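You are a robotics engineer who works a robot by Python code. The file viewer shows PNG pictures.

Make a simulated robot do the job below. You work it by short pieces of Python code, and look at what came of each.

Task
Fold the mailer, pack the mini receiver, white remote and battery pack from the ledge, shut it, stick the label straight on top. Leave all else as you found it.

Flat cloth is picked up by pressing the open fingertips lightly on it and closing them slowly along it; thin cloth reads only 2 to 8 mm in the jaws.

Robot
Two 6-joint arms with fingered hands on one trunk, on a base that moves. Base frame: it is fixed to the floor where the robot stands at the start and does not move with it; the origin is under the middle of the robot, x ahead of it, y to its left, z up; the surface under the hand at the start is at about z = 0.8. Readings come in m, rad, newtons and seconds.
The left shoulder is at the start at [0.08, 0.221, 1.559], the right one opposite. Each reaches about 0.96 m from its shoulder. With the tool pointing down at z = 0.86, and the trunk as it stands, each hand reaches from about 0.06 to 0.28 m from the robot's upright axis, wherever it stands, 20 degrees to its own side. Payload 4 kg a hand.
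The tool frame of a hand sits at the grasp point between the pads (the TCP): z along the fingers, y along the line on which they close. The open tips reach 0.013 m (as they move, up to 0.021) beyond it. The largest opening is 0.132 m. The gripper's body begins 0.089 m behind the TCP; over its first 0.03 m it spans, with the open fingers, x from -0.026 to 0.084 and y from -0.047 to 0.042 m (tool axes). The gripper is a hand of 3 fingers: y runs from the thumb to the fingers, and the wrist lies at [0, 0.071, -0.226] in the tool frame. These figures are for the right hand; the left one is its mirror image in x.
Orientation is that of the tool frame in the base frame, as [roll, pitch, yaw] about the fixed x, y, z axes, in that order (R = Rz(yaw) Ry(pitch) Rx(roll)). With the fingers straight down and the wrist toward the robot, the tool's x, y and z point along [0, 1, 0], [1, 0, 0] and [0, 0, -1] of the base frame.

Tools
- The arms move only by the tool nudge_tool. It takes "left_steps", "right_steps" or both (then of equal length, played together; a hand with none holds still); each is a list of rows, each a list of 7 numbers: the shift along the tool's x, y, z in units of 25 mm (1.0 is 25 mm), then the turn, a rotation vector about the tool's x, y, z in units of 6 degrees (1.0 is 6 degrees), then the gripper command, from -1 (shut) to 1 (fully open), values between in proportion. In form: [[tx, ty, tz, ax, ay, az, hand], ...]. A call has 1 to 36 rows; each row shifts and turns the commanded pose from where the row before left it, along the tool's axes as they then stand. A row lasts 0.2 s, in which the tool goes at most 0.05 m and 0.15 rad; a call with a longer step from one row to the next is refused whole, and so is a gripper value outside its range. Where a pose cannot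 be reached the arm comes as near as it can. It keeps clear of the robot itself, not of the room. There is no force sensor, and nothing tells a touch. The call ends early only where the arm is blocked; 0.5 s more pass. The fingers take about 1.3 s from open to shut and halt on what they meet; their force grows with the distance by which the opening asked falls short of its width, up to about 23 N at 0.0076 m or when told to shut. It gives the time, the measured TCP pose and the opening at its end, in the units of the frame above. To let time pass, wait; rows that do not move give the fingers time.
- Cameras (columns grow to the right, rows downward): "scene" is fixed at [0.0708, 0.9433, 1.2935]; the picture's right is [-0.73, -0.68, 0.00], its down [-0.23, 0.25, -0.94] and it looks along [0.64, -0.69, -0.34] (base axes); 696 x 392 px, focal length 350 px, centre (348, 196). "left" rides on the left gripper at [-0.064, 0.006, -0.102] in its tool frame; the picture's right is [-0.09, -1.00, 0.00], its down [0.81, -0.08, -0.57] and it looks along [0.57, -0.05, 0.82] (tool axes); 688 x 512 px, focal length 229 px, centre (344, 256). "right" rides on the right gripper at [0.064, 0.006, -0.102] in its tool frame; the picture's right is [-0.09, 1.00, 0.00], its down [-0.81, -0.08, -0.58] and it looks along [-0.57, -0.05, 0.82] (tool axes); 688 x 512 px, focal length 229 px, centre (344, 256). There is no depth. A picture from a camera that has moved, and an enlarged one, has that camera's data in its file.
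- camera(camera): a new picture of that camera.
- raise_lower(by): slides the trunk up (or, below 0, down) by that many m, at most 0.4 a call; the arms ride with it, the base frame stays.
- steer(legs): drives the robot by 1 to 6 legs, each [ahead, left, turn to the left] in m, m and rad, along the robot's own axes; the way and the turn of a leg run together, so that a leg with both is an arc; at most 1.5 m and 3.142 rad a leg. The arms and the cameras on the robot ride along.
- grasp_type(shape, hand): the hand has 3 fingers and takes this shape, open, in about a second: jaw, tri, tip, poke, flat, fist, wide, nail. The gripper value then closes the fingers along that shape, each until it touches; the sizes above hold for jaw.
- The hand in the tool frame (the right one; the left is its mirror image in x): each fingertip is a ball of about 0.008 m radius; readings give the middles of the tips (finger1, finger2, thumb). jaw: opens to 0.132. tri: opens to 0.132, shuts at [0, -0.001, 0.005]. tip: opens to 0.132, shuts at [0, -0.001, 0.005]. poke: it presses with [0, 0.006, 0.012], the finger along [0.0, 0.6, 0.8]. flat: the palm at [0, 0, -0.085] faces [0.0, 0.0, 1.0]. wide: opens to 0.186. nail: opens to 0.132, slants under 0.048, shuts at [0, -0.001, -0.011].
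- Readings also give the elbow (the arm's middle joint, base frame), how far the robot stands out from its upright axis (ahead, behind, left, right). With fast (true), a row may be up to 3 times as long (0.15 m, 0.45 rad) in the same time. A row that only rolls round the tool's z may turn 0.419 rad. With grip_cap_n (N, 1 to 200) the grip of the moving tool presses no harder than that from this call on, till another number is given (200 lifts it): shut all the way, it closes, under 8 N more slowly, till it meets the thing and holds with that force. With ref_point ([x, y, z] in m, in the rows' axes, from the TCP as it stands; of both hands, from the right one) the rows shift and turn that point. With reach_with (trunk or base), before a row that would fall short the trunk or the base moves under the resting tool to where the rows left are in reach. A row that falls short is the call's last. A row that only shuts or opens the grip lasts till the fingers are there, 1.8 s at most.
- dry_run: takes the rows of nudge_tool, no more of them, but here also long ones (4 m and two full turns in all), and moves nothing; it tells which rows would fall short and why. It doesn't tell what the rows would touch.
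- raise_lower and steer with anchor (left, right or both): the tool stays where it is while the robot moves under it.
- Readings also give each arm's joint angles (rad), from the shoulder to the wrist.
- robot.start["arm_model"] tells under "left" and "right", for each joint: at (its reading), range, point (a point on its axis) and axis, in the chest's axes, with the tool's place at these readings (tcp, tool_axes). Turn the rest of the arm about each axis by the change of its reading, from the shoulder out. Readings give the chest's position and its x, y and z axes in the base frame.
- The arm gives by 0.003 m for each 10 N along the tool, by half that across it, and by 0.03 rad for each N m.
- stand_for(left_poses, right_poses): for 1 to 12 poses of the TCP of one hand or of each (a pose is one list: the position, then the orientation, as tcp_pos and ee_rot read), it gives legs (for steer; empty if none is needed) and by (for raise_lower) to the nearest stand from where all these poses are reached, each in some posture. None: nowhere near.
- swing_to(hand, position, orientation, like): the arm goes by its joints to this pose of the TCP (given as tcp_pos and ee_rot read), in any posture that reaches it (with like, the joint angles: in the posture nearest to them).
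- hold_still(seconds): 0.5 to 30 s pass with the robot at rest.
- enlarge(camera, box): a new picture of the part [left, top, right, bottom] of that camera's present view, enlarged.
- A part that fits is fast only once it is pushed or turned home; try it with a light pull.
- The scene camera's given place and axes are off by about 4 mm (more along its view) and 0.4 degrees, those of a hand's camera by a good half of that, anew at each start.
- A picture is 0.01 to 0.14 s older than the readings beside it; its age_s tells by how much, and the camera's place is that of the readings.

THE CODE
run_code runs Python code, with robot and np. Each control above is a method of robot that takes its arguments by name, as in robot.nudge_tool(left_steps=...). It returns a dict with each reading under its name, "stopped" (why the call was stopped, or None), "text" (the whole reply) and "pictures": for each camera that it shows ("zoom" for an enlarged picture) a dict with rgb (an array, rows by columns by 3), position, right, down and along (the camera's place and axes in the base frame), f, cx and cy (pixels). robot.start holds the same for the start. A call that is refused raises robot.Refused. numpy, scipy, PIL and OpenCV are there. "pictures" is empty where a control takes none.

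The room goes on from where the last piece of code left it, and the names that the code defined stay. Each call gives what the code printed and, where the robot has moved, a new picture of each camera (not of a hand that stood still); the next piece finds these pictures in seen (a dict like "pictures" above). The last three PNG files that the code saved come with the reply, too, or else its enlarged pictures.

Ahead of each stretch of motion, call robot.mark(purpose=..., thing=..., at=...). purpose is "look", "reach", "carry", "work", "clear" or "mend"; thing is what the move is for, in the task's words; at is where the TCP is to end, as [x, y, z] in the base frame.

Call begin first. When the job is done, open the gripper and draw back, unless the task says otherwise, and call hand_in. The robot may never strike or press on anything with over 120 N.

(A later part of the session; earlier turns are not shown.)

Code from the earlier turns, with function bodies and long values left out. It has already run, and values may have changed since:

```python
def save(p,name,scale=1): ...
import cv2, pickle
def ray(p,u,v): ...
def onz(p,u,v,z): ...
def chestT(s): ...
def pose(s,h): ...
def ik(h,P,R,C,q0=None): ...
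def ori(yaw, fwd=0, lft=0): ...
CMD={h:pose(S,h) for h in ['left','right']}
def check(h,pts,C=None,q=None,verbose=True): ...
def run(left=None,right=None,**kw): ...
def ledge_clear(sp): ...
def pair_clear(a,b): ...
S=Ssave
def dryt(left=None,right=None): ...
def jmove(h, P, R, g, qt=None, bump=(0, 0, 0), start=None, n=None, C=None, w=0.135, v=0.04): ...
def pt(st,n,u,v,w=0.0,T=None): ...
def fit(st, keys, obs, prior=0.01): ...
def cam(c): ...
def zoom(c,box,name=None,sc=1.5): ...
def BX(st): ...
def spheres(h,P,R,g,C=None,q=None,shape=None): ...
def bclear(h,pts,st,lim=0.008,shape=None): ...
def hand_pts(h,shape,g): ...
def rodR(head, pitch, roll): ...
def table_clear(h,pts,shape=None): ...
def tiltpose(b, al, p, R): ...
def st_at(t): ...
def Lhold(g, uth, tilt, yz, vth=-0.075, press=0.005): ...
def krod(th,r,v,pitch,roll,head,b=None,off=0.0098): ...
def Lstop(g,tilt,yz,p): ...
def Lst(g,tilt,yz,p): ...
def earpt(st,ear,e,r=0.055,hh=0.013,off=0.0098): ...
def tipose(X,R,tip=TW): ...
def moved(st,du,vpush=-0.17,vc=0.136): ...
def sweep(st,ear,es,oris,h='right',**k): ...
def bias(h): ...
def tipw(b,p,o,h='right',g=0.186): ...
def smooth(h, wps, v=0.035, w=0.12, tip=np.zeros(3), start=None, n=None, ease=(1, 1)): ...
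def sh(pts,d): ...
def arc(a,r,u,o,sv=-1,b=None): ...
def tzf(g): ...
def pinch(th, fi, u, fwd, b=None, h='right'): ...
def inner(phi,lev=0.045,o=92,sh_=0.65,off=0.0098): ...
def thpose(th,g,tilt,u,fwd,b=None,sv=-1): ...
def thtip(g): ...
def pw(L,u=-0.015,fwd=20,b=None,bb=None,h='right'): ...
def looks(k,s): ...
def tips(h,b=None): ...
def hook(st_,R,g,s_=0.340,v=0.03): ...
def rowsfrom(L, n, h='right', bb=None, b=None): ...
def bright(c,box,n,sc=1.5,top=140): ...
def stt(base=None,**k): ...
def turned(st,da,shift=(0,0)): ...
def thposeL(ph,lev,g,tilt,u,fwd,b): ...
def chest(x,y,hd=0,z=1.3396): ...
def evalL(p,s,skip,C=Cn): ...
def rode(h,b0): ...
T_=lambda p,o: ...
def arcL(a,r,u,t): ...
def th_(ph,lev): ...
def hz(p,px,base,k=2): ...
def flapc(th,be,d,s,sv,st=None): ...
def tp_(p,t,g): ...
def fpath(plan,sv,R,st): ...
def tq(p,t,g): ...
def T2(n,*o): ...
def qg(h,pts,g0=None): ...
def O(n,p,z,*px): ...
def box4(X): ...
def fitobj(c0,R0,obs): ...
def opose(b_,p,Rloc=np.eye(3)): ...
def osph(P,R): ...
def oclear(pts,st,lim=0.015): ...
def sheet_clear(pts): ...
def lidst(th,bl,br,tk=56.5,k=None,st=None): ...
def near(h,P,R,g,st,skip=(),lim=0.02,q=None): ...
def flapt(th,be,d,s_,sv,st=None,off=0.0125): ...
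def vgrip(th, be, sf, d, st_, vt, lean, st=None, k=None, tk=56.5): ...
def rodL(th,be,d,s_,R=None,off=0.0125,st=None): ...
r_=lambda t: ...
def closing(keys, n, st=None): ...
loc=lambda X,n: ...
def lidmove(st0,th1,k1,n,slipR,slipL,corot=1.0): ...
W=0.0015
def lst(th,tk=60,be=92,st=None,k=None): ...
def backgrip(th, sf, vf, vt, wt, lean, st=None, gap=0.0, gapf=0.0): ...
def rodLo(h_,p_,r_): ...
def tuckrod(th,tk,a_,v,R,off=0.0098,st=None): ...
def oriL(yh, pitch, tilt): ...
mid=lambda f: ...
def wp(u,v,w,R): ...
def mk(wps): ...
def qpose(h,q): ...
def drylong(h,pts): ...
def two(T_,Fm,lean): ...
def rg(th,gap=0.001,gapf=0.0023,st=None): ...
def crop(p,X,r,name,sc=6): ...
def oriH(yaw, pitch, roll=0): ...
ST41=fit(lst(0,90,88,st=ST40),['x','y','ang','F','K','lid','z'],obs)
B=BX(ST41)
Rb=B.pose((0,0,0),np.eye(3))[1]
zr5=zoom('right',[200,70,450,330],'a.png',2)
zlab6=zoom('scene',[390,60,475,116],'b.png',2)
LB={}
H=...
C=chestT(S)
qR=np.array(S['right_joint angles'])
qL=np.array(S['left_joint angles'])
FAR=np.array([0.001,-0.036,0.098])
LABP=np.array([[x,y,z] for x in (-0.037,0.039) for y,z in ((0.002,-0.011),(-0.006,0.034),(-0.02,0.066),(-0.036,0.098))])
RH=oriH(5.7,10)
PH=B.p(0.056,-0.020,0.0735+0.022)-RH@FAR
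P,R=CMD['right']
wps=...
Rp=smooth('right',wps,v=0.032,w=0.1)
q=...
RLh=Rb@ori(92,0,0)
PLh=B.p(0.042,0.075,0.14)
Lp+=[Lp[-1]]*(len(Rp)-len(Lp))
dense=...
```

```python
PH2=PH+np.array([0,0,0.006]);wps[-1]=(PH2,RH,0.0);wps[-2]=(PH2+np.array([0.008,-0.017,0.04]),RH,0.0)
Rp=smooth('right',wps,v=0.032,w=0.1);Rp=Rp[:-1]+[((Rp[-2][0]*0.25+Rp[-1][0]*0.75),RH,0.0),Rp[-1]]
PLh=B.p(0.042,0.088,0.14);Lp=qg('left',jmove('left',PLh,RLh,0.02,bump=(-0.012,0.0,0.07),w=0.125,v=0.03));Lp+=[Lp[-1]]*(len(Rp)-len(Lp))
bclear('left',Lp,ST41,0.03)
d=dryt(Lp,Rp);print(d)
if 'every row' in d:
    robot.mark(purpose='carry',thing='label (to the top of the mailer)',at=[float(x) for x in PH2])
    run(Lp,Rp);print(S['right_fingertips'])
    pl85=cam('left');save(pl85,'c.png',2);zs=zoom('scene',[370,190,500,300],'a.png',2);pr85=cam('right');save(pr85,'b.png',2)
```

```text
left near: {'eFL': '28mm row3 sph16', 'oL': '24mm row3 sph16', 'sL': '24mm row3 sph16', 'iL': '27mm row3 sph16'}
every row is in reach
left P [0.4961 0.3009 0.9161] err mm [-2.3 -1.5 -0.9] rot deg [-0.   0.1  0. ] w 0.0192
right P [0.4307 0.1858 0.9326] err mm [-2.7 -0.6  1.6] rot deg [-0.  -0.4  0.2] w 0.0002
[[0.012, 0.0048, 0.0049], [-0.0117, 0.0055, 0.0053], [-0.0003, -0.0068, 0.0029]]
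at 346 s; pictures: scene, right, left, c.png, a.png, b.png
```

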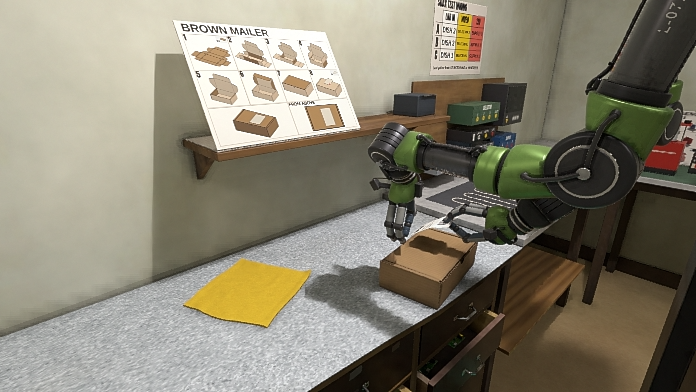

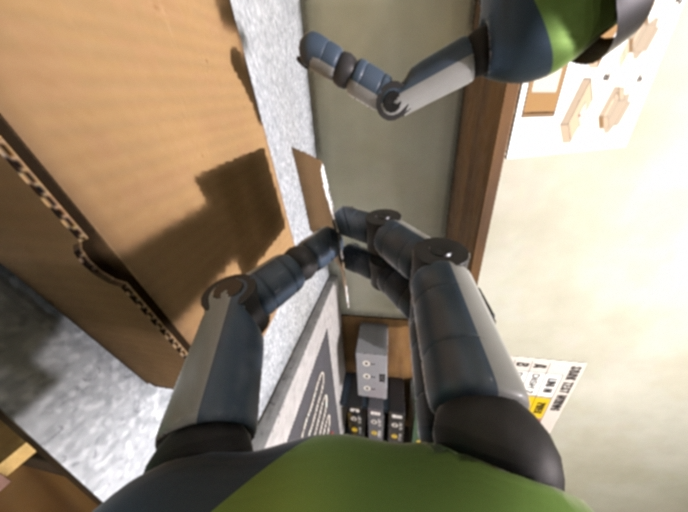

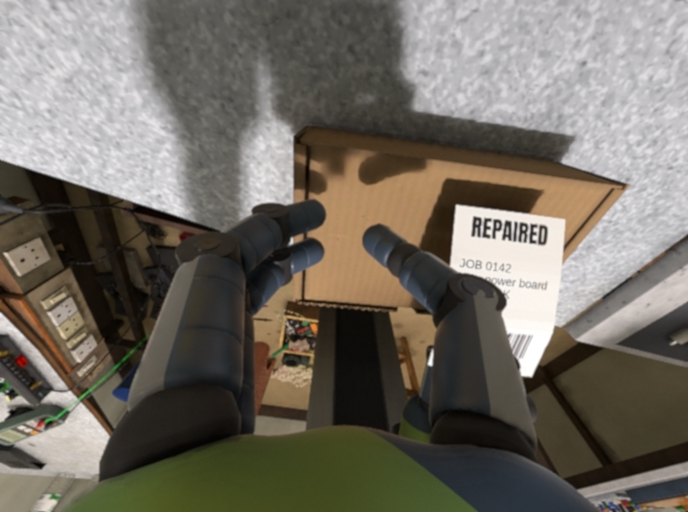

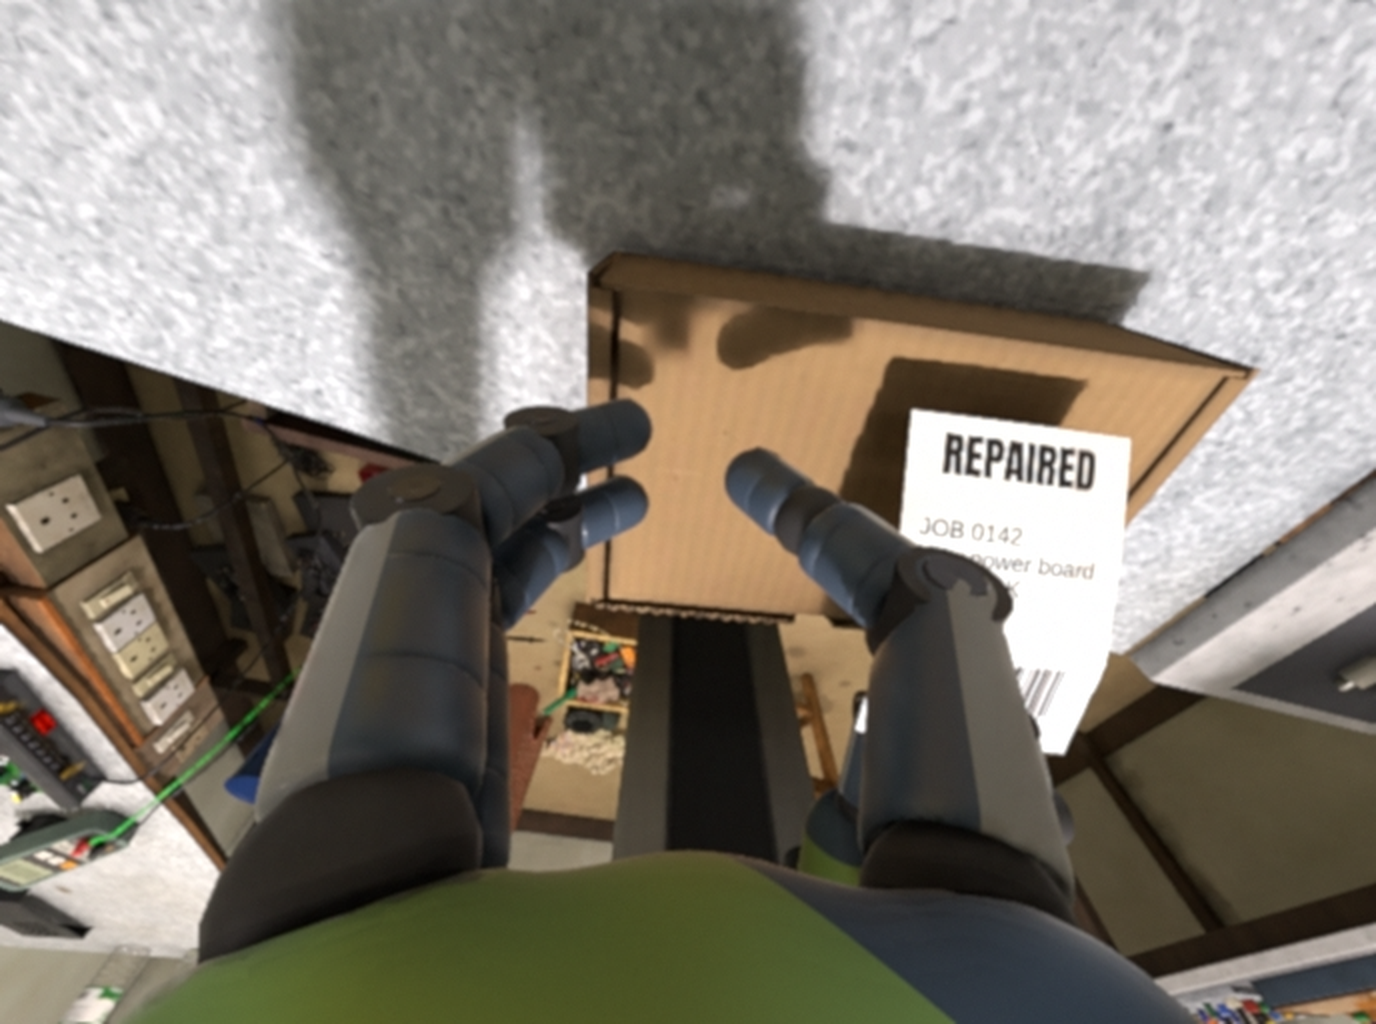

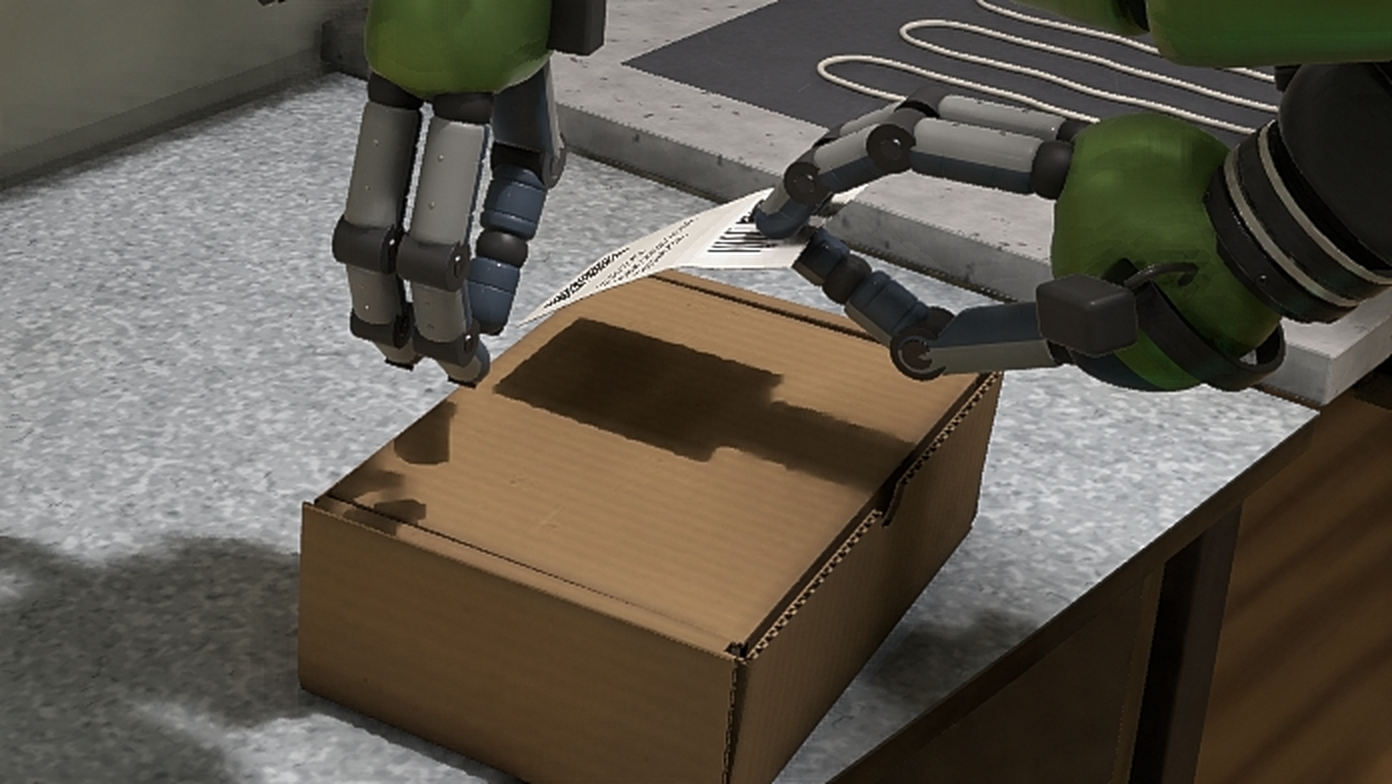

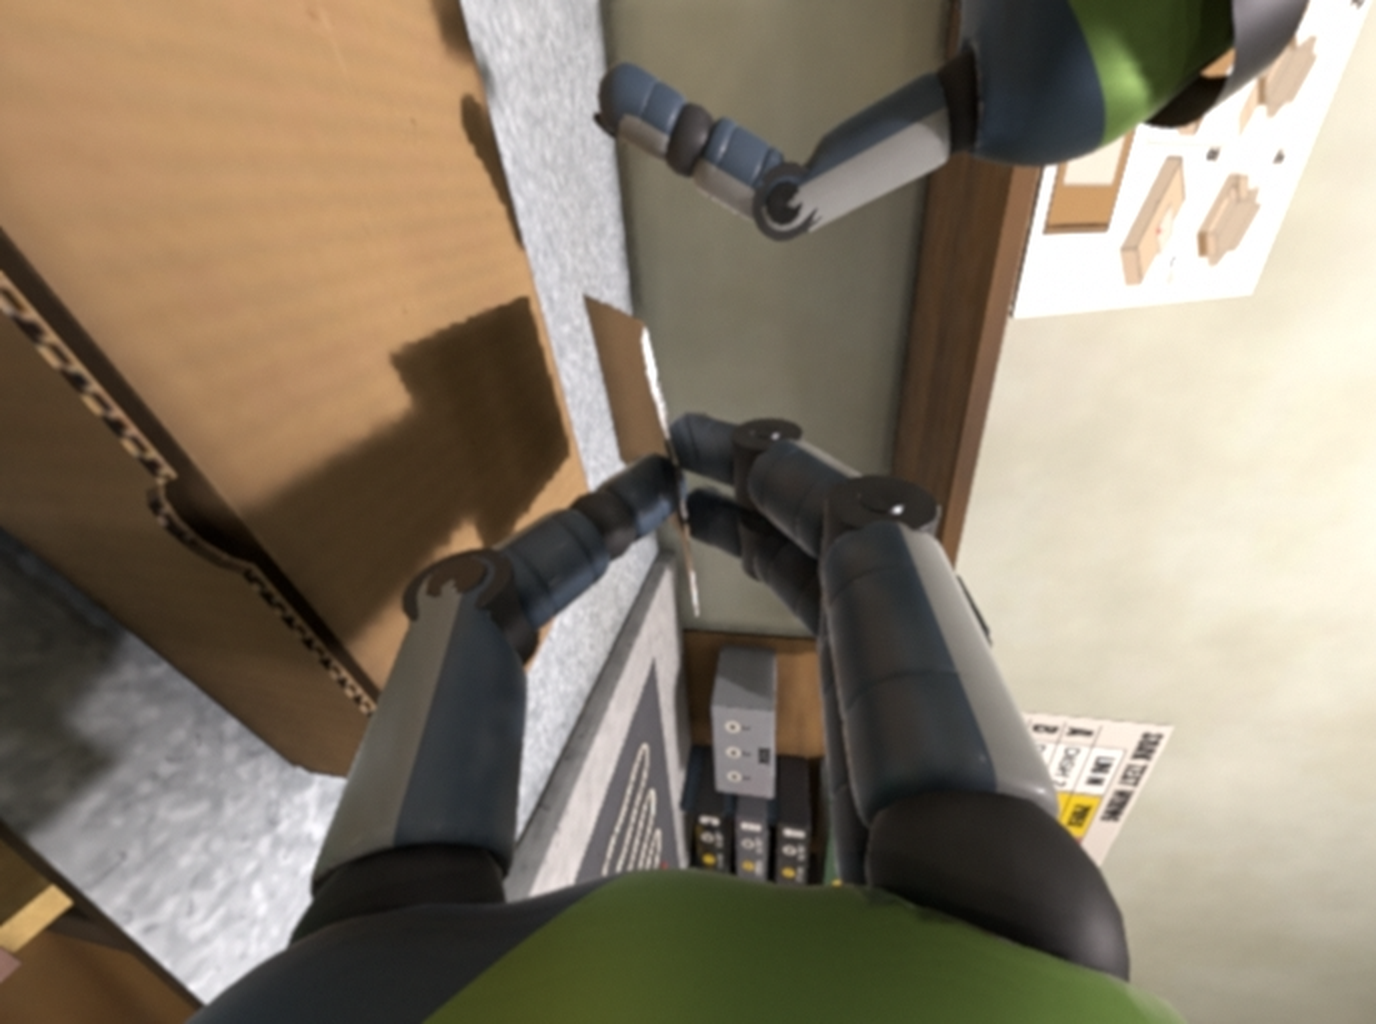

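```python
zl=zoom('left',[285,110,640,385],'a.png',2);zr6=zoom('right',[230,110,400,320],'b.png',2);zs2=zoom('scene',[395,205,470,250],'c.png',2)
```

```text
at 346 s; pictures: a.png, b.png, c.png
```

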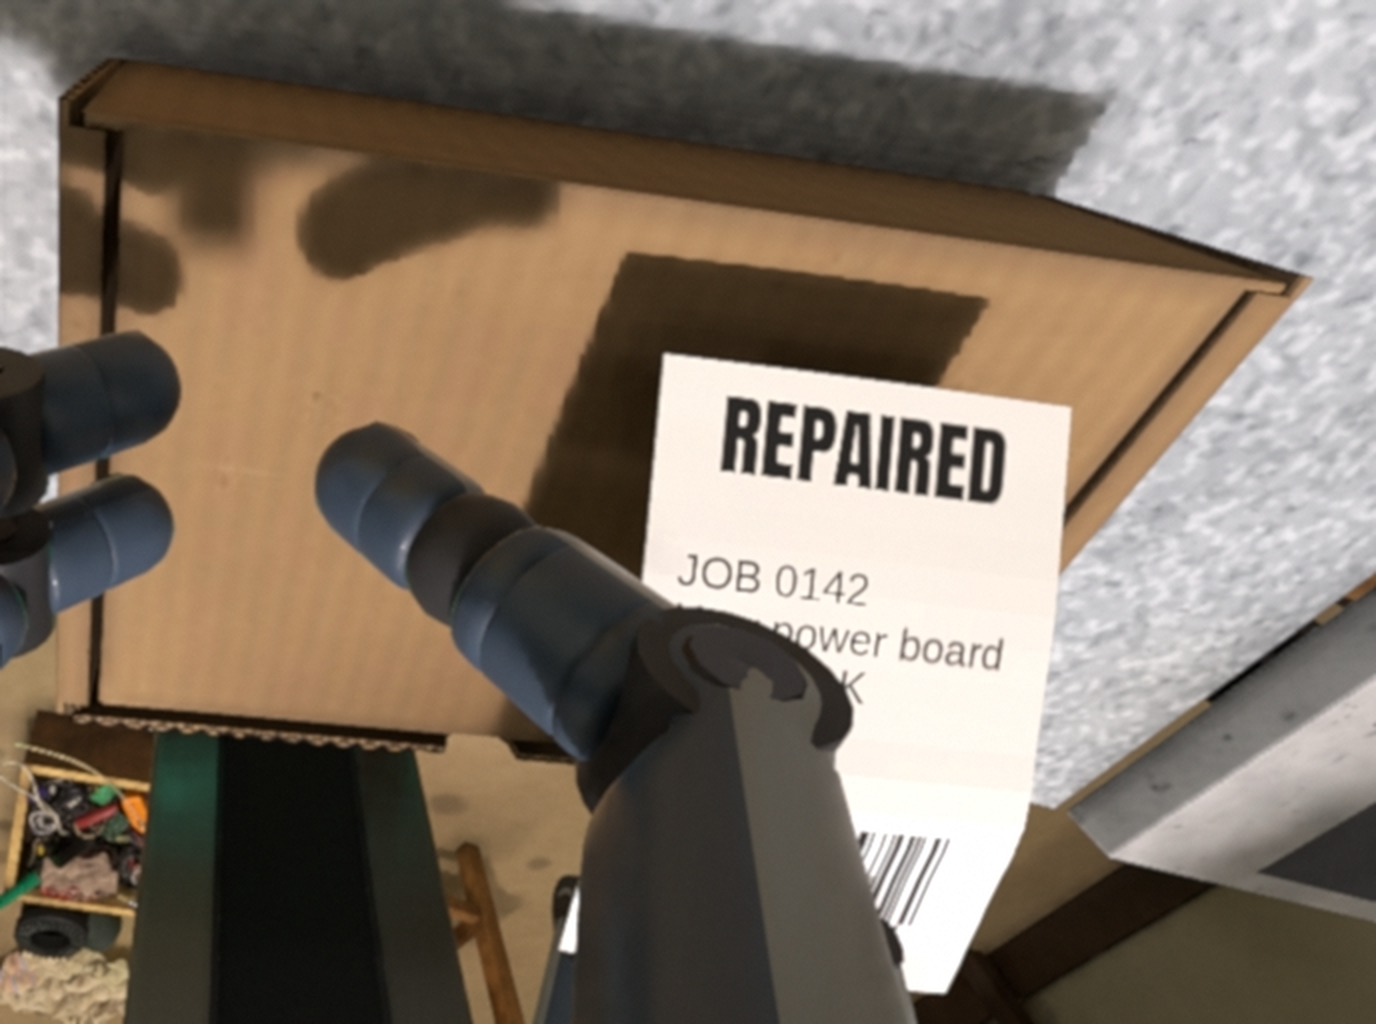

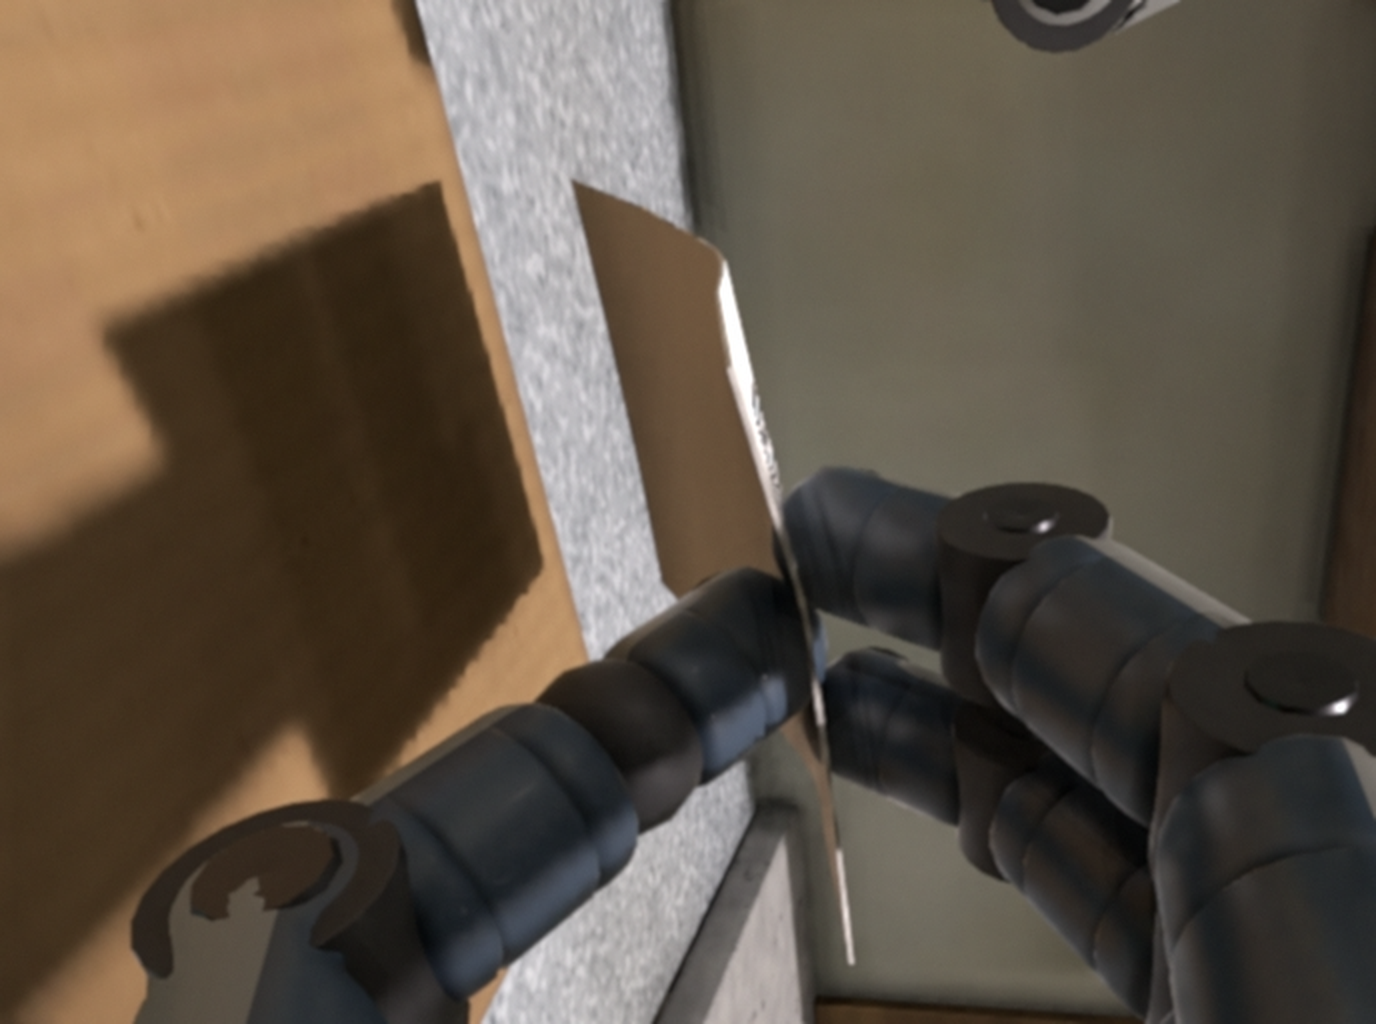

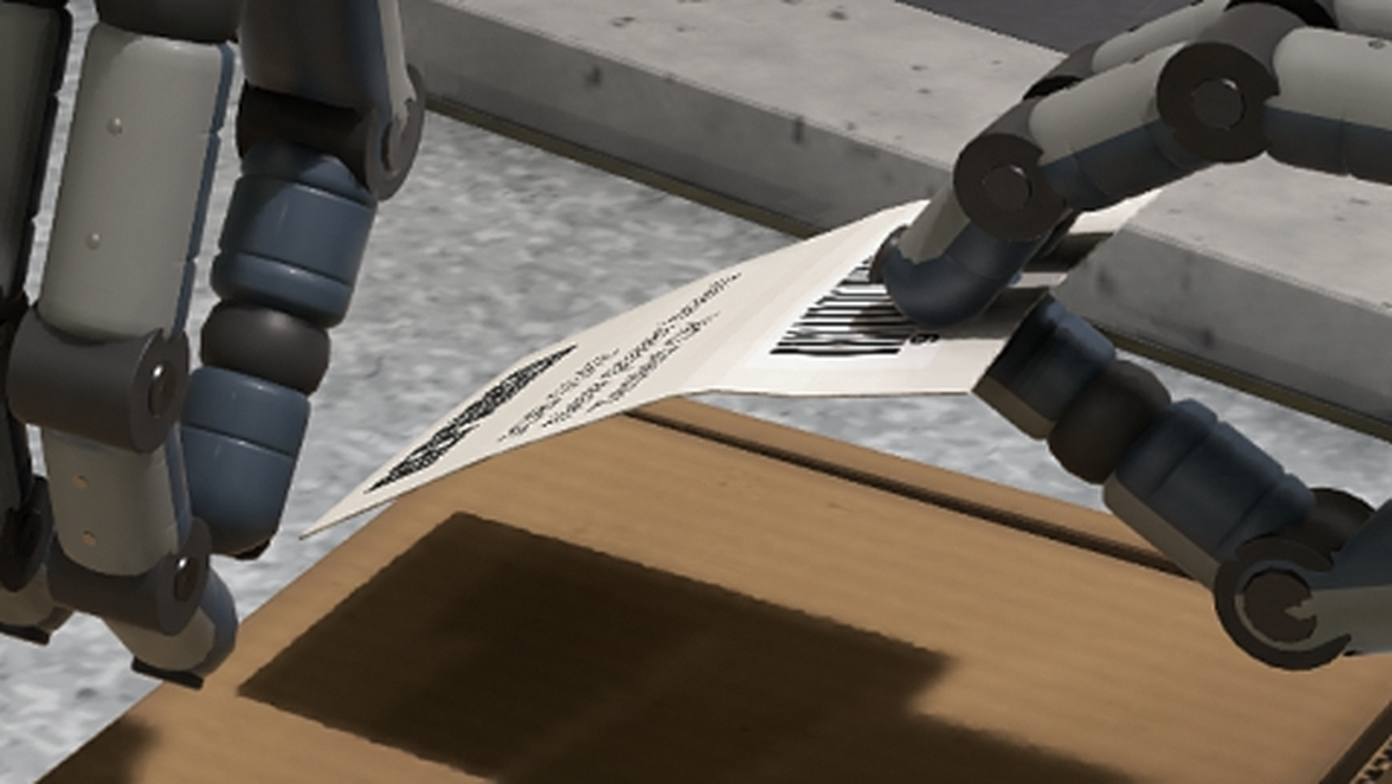

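```python
fL=T2('farL',(zl,665,352),(zr6,572,180),(zs2,300,538));fR=T2('farR',(zl,1072,407),(zr6,663,582));fL2=T2('farL lr',(zl,665,352),(zr6,572,180))
nR=T2('nearR',(zl,946,993),(zr6,852,964));nL=T2('nearL',(zl,560,950),(zr6,728,368),(zs2,973,392))
k=2
obs=[(zl,k,'lid',(0.1495,0.112,-W),(121,130)),(zl,k,'lid',(0.1495,-0.112,-W),(1243,291)),(zl,k,'lid',(0.298,0.112,-W),(101,706)),(zl,k,'oL',(0.077,0.196,-W),(60,99)),(zl,k,'oR',(0.077,-0.196,-W),(1313,277)),(zl,k,'oL',(0.077,0.123,-W),(108,60)),(zl,k,'oL',(-0.077,0.196,-W),(56,711)),
(zs,k,'oL',(0.077,0.196,-W),(303,504)),(zs,k,'oL',(0.077,0.123,-W),(299,686)),(zs,k,'oL',(-0.077,0.196,-W),(735,661)),(zs,k,'lid',(0.1495,0.112,-W),(327,494)),(zs,k,'lid',(0.298,0.112,-W),(748,645)),(zs,k,'oR',(-0.077,-0.123,-W),(974,527))]
ST42=fit(ST41,['x','y','ang','K','lid','z'],obs);B=BX(ST42);print('theta',180-ST42['K']-ST42['lid'])
for nm,X in (('fL',fL),('fL2',fL2),('fR',fR),('nL',nL),('nR',nR)): print(nm,B.inv(X).round(4))
print('lid top',[B.inv(pt(ST42,'lid',s_,0,-W)).round(4) for s_ in (0.1495,0.298)])
an=lambda d:np.degrees(np.arctan2(d[1],d[0]))
print('far edge heading',an(fL2-fR)-90,'sides',an(fL-nL),an(fR-nR),'near',an(nL-nR)-90,'tool',an(pose(S,'right')[1][:,2]))
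for nm,px in (('hingeL',(121,130)),('hingeR',(1243,291)),('frontL',(101,706)),('shL',(627,253)),('shR',(991,298))): print(nm,B.inv(onz(zl,px[0]/2,px[1]/2,0.8504)).round(4))
P,R=pose(S,'right');print('far in tool',((fL2+fR)/2-P)@R)
```

```text
farL [0.5188 0.2319 0.8786] [1.4 1.7 0.6]
farR [0.5271 0.1568 0.88  ] [1.3 1.3]
farL lr [0.5192 0.2321 0.8783] [1.5 1.5]
nearR [0.4296 0.1464 0.9343] [0.5 0.5]
nearL [0.4195 0.2214 0.9302] [1.  1.4 0.9]
{'x': 0.4649, 'y': 0.2104, 'ang': 6.0, 'K': 92.5, 'lid': 88.7, 'z': -0.0002} res mm [1.1 0.5 0.7 1.1 1.2 0.4 0.8 1.2 0.8 1.4 2.7 2.2 1. ]
theta -1.1289564380555532
fL [0.0558 0.0158 0.1016]
fL2 [0.0562 0.0159 0.1013]
fR [ 0.0562 -0.0597  0.103 ]
nL [-0.044   0.0157  0.1532]
nR [-0.0419 -0.0599  0.1573]
lid top [array([ 0.0733, -0.    ,  0.0727]), array([-0.0751, -0.    ,  0.0698])]
far edge heading 6.022437223236153 sides 6.025850540307304 6.091259419233057 near 7.635232683033038 tool 5.903405617281172
hingeL [0.0744 0.1124 0.0734]
hingeR [ 0.0733 -0.1119  0.0734]
frontL [-0.0723  0.1116  0.0734]
shL [0.065  0.0138 0.0734]
shR [ 0.0656 -0.0624  0.0734]
far in tool [-0.0009 -0.0371  0.1005]
at 346 s; pictures: none, as the robot has not moved
```

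```python
Rb=B.pose((0,0,0),np.eye(3))[1];ub,vb=Rb[:,0],Rb[:,1]
bR=pose(S,'right')[0]-CMD['right'][0];bL=pose(S,'left')[0]-CMD['left'][0];PIN=np.array([0,-0.0005,0.004]);P,R=pose(S,'right');p0=B.inv(P+R@PIN);print(p0)
def rp(u,h,pitch,g=0.0,dv=0.002):
    R=oriH(5.8,pitch);return (B.p(u,p0[1]+dv,0.0724+h)-R@PIN-bR,R,g)
h0=p0[2]-0.0724
Rp=[rp(p0[0]+0.0003,h0-0.006,10,dv=0.001),rp(p0[0]+0.0008,h0-0.017,10),rp(p0[0]+0.0008,h0-0.026,10),rp(p0[0]+0.0003,h0-0.031,10.5),rp(p0[0]-0.002,h0-0.036,13),rp(p0[0]-0.004,h0-0.041,16),rp(p0[0]-0.0052,h0-0.0445,18.5),rp(p0[0]-0.0058,h0-0.046,19.5)]
for p in Rp: print(B.inv(p[0]+bR+p[1]@PIN).round(4),near('right',p[0]+bR,p[1],0.0,ST42,lim=0.015))
d=dryt(None,Rp);print(d)
if 'every row' in d:
    robot.mark(purpose='carry',thing='label (lay its far end on the lid)',at=[float(x) for x in Rp[-1][0]])
    run(None,Rp);print(S['right_fingertips'])
    zl=zoom('left',[285,110,640,385],'a.png',2);zr7=zoom('right',[170,100,400,370],'b.png',2);zs=zoom('scene',[395,215,480,265],'c.png',2)
```

```text
[-0.0327 -0.0208  0.1544]
[-0.0324 -0.0198  0.1484] {}
[-0.0319 -0.0188  0.1374] {}
[-0.0319 -0.0188  0.1284] {'F': (14, 29)}
[-0.0324 -0.0188  0.1234] {'F': (9, 29), 'lid': (11, 29), 'tuck': (11, 29)}
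[-0.0347 -0.0188  0.1184] {'F': (5, 29), 'lid': (8, 29), 'tuck': (8, 29)}
[-0.0367 -0.0188  0.1134] {'F': (2, 29), 'lid': (7, 29), 'tuck': (7, 29)}
[-0.0379 -0.0188  0.1099] {'F': (1, 29), 'lid': (7, 29), 'tuck': (7, 29)}
[-0.0385 -0.0188  0.1084] {'F': (1, 29), 'lid': (7, 29), 'tuck': (7, 29)}
every row is in reach
right P [0.426  0.1884 0.8853] err mm [-1.7  0.6 -0.3] rot deg [ 0.2 -0.3  0.1] w 0.0002
[[0.012, 0.0048, 0.0049], [-0.0124, 0.0062, 0.0032], [-0.0003, -0.0068, 0.0029]]
at 348 s; pictures: scene, right, a.png, b.png, c.png
```

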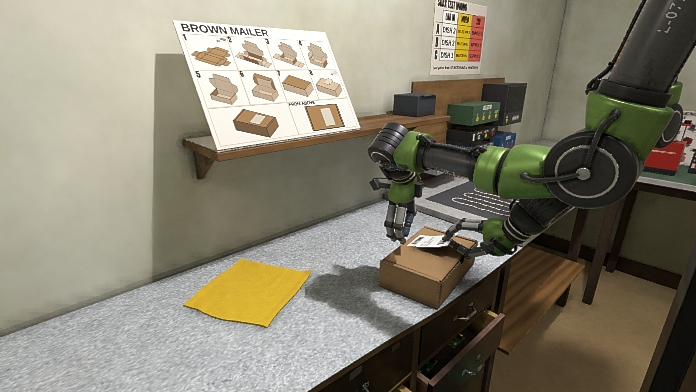

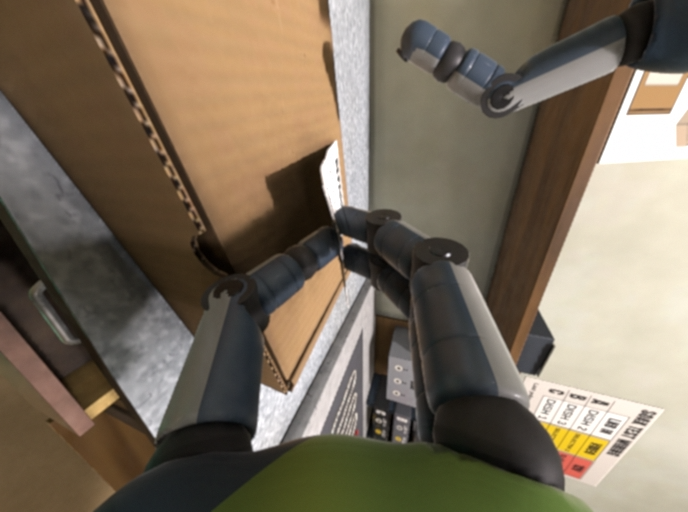

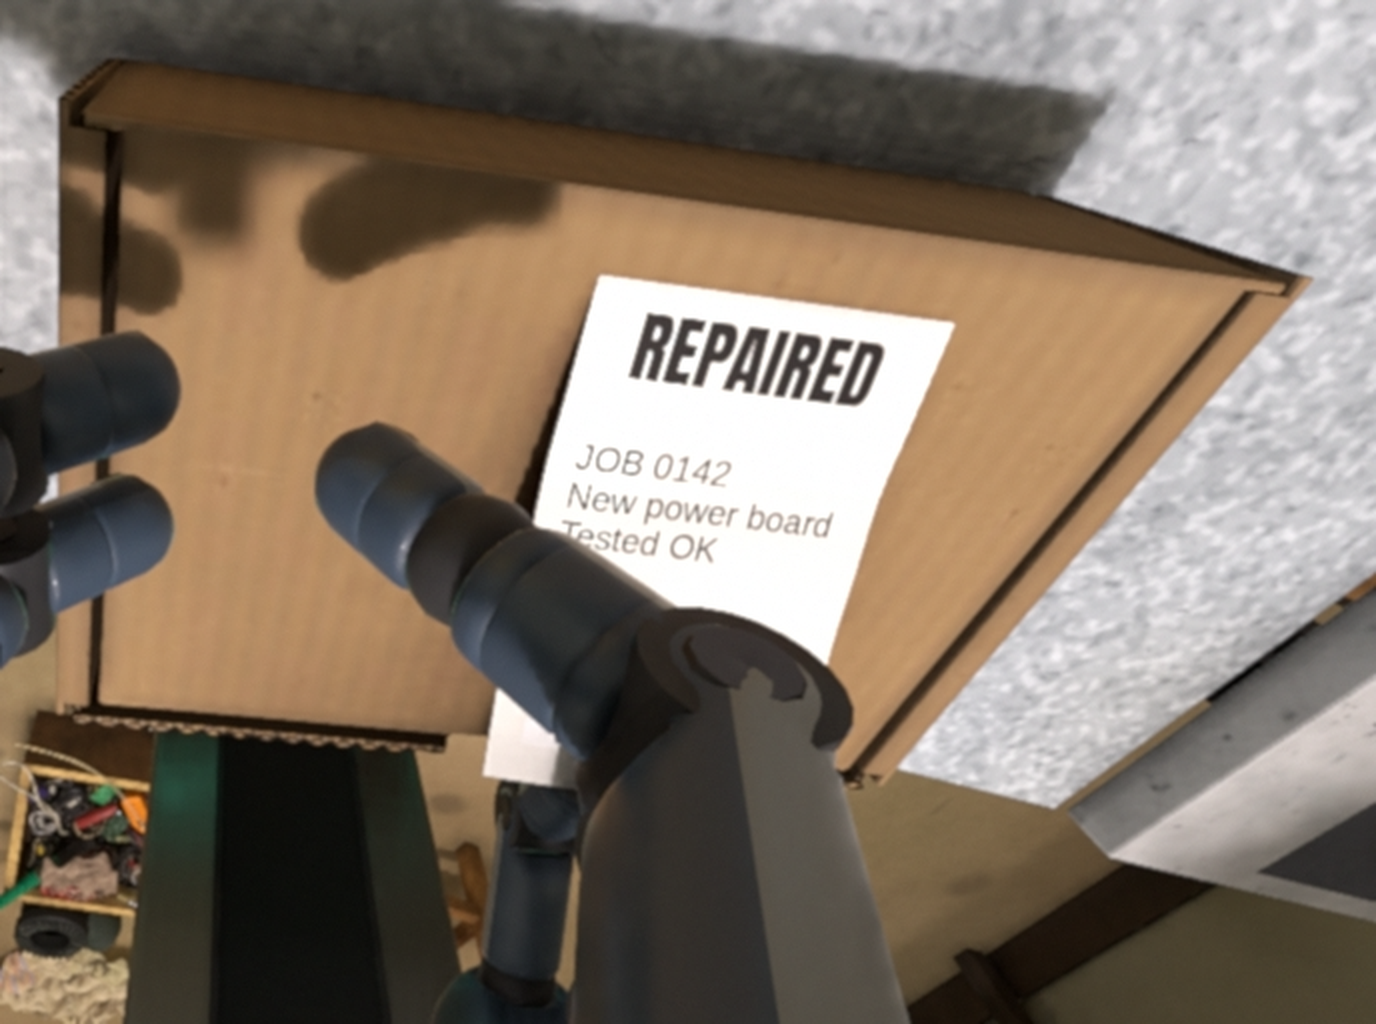

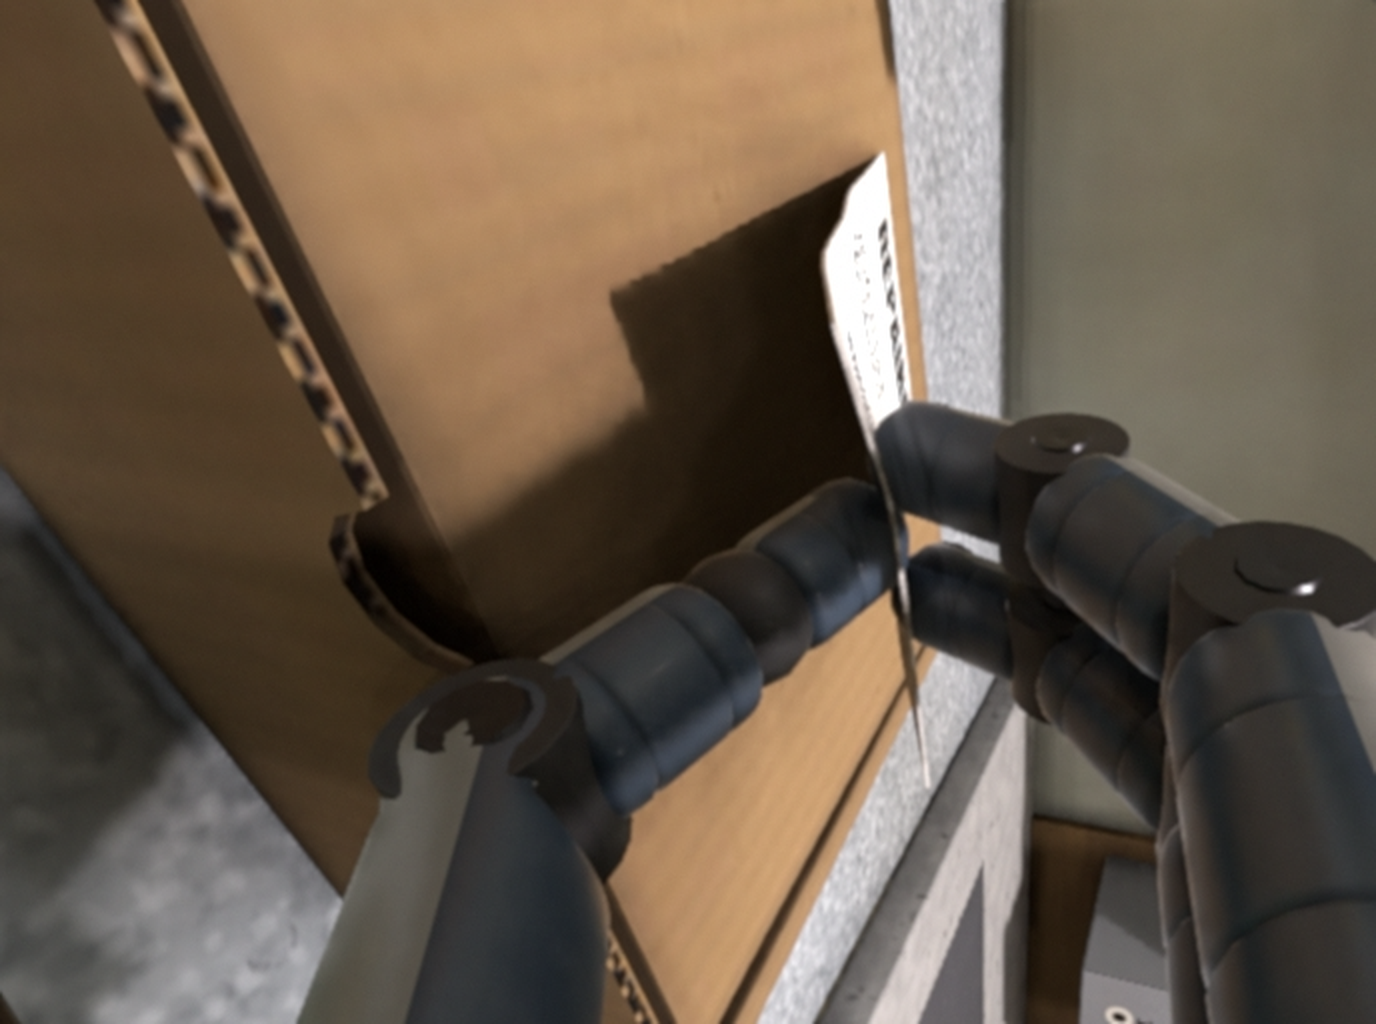

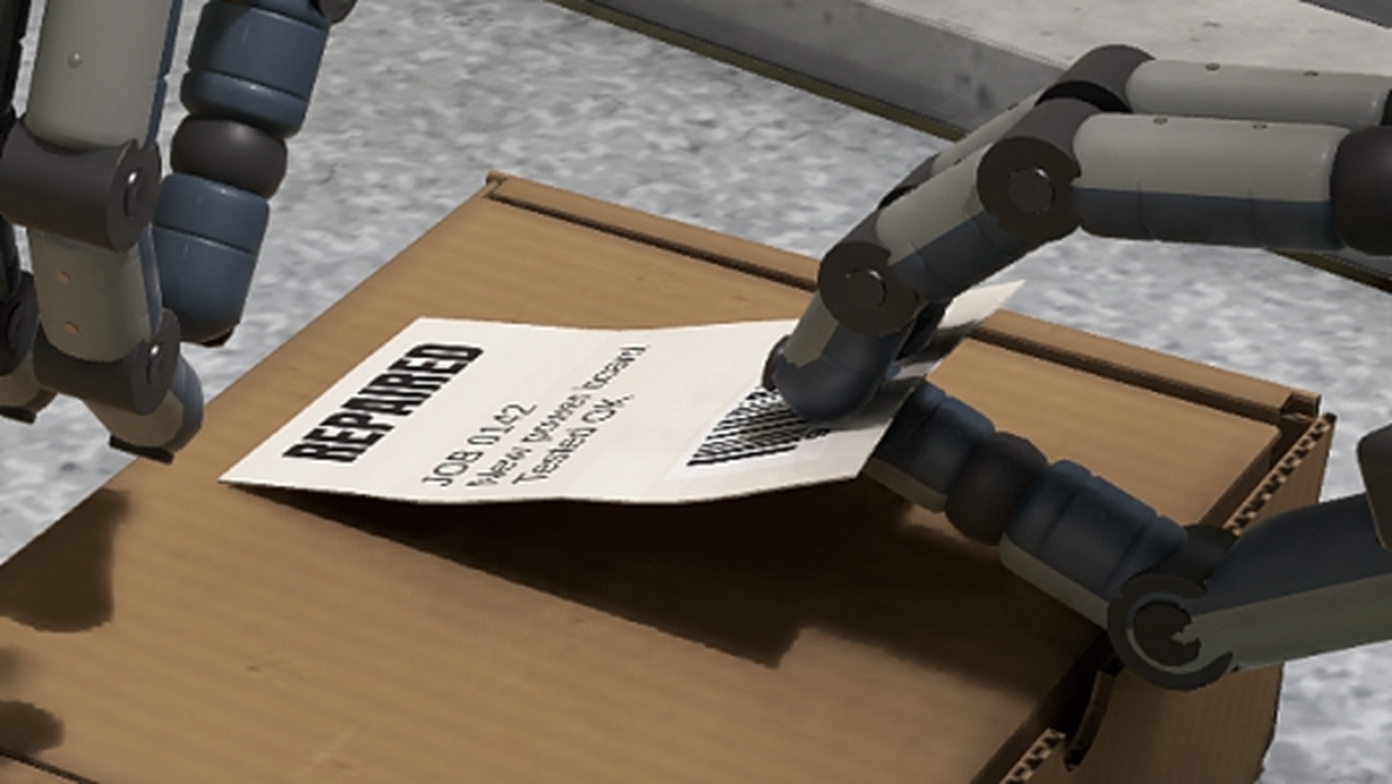

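```python
a1,a2,h1,h2,f1=[B.inv(onz(zl,px[0]/2,px[1]/2,0.8497)) for px in ((599,276),(955,323),(121,130),(1243,291),(101,706))]
print(a1.round(4),a2.round(4),h1.round(4),h2.round(4),'edge',an(a1-a2)-90,'hinge',an(h1-h2)-90)
nL=T2('nearL',(zl,484,775),(zs,856,478));fL=T2('farL',(zl,599,276),(zs,219,481));print(B.inv(nL).round(4),B.inv(fL).round(4),'side',an(fL-nL)-ST42['ang'])
for px in ((219,481),(350,496),(455,503),(560,498),(655,502),(750,492),(856,478)):
    o,d=ray(zs,px[0]/2,px[1]/2);t=((fL-o)@vb)/(d@vb);print(B.inv(o+d*t).round(4))
print(S['left_fingertips'],bL)
```

```text
[0.0599 0.0173 0.0727] [ 0.0598 -0.0589  0.0727] [0.0744 0.1125 0.0727] [ 0.0733 -0.1128  0.0727] edge -0.07891045884093728 hinge -0.2805837512308642
nearL [0.415  0.2227 0.8844] [0.3 0.3]
farL [0.5229 0.2342 0.8498] [0.3 0.3]
[-0.0484  0.0175  0.1074] [0.0602 0.0176 0.0728] side 0.07873102708310853
[0.0605 0.0176 0.0725]
[0.0364 0.0176 0.0773]
[0.0178 0.0176 0.0819]
[-0.0002  0.0176  0.0885]
[-0.0162  0.0176  0.0928]
[-0.0316  0.0176  0.0994]
[-0.0483  0.0176  0.1071]
[[-0.0117, 0.0176, 0.0045], [0.0126, 0.0183, 0.0053], [-0.0006, -0.0185, 0.004]] [-0.0023 -0.0015 -0.0009]
at 348 s; pictures: none, as the robot has not moved
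```

```python
RLp=Rb@ori(90,0,0)
def lp(u,w,v=-0.0205,R=None): return (B.p(u,v,w)-bL,RLp if R is None else R,0.02)
Lp=smooth('left',[lp(0.044,0.122,0.02),lp(0.045,0.102,-0.018),lp(0.045,0.094)],v=0.03,ease=(1,0))+[lp(0.045,0.087),lp(0.045,0.0835)]
P,R=CMD['right'];Rp=[(P,R,0.0)]*(len(Lp)-2)+[(P+ub*0.0005+[0,0,-0.0007],R,0.0),(P+ub*0.0008+[0,0,-0.0012],R,0.0)]
print([B.inv(p[0]+bL).round(3) for p in Lp]);print('pair',min(pair_clear(spheres('left',*a_),spheres('right',*b__)) for a_,b__ in zip(Lp,Rp)))
d=dryt(Lp,Rp);print(d)
if 'every row' in d:
    robot.mark(purpose='work',thing='label (press its far end onto the lid)',at=[float(x) for x in Lp[-1][0]])
    run(Lp,Rp);print(S['left_fingertips'],S['right_fingertips']);tips('left')
    pl86=cam('left');save(pl86,'a.png',2);zr8=zoom('right',[170,60,440,370],'b.png',2);zs=zoom('scene',[395,215,480,265],'c.png',2)
```

```text
[array([0.041, 0.073, 0.137]), array([0.043, 0.047, 0.131]), array([0.044, 0.022, 0.123]), array([ 0.045, -0.005,  0.112]), array([ 0.045, -0.021,  0.094]), array([ 0.045, -0.021,  0.087]), array([ 0.045, -0.021,  0.084])]
pair 0.048151110469273985
every row is in reach
left P [0.5135 0.1934 0.8647] err mm [-0.7 -2.8  3.3] rot deg [-0.2  0.1  0.3] w 0.02
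right P [0.4263 0.1883 0.8846] err mm [-2.2  0.4  0.2] rot deg [ 0.2 -0.4  0.2] w 0.0002
[[-0.0117, 0.0176, 0.0045], [0.0126, 0.0183, 0.0053], [-0.0006, -0.0185, 0.004]] [[0.012, 0.0048, 0.0049], [-0.0125, 0.0053, 0.0043], [-0.0003, -0.0068, 0.0029]]
left 0.02 [[0.0581, -0.0043, 0.0831], [0.0338, -0.0037, 0.0824], [0.0472, -0.0404, 0.0837]]
at 350 s; pictures: scene, left, a.png, b.png, c.png
```

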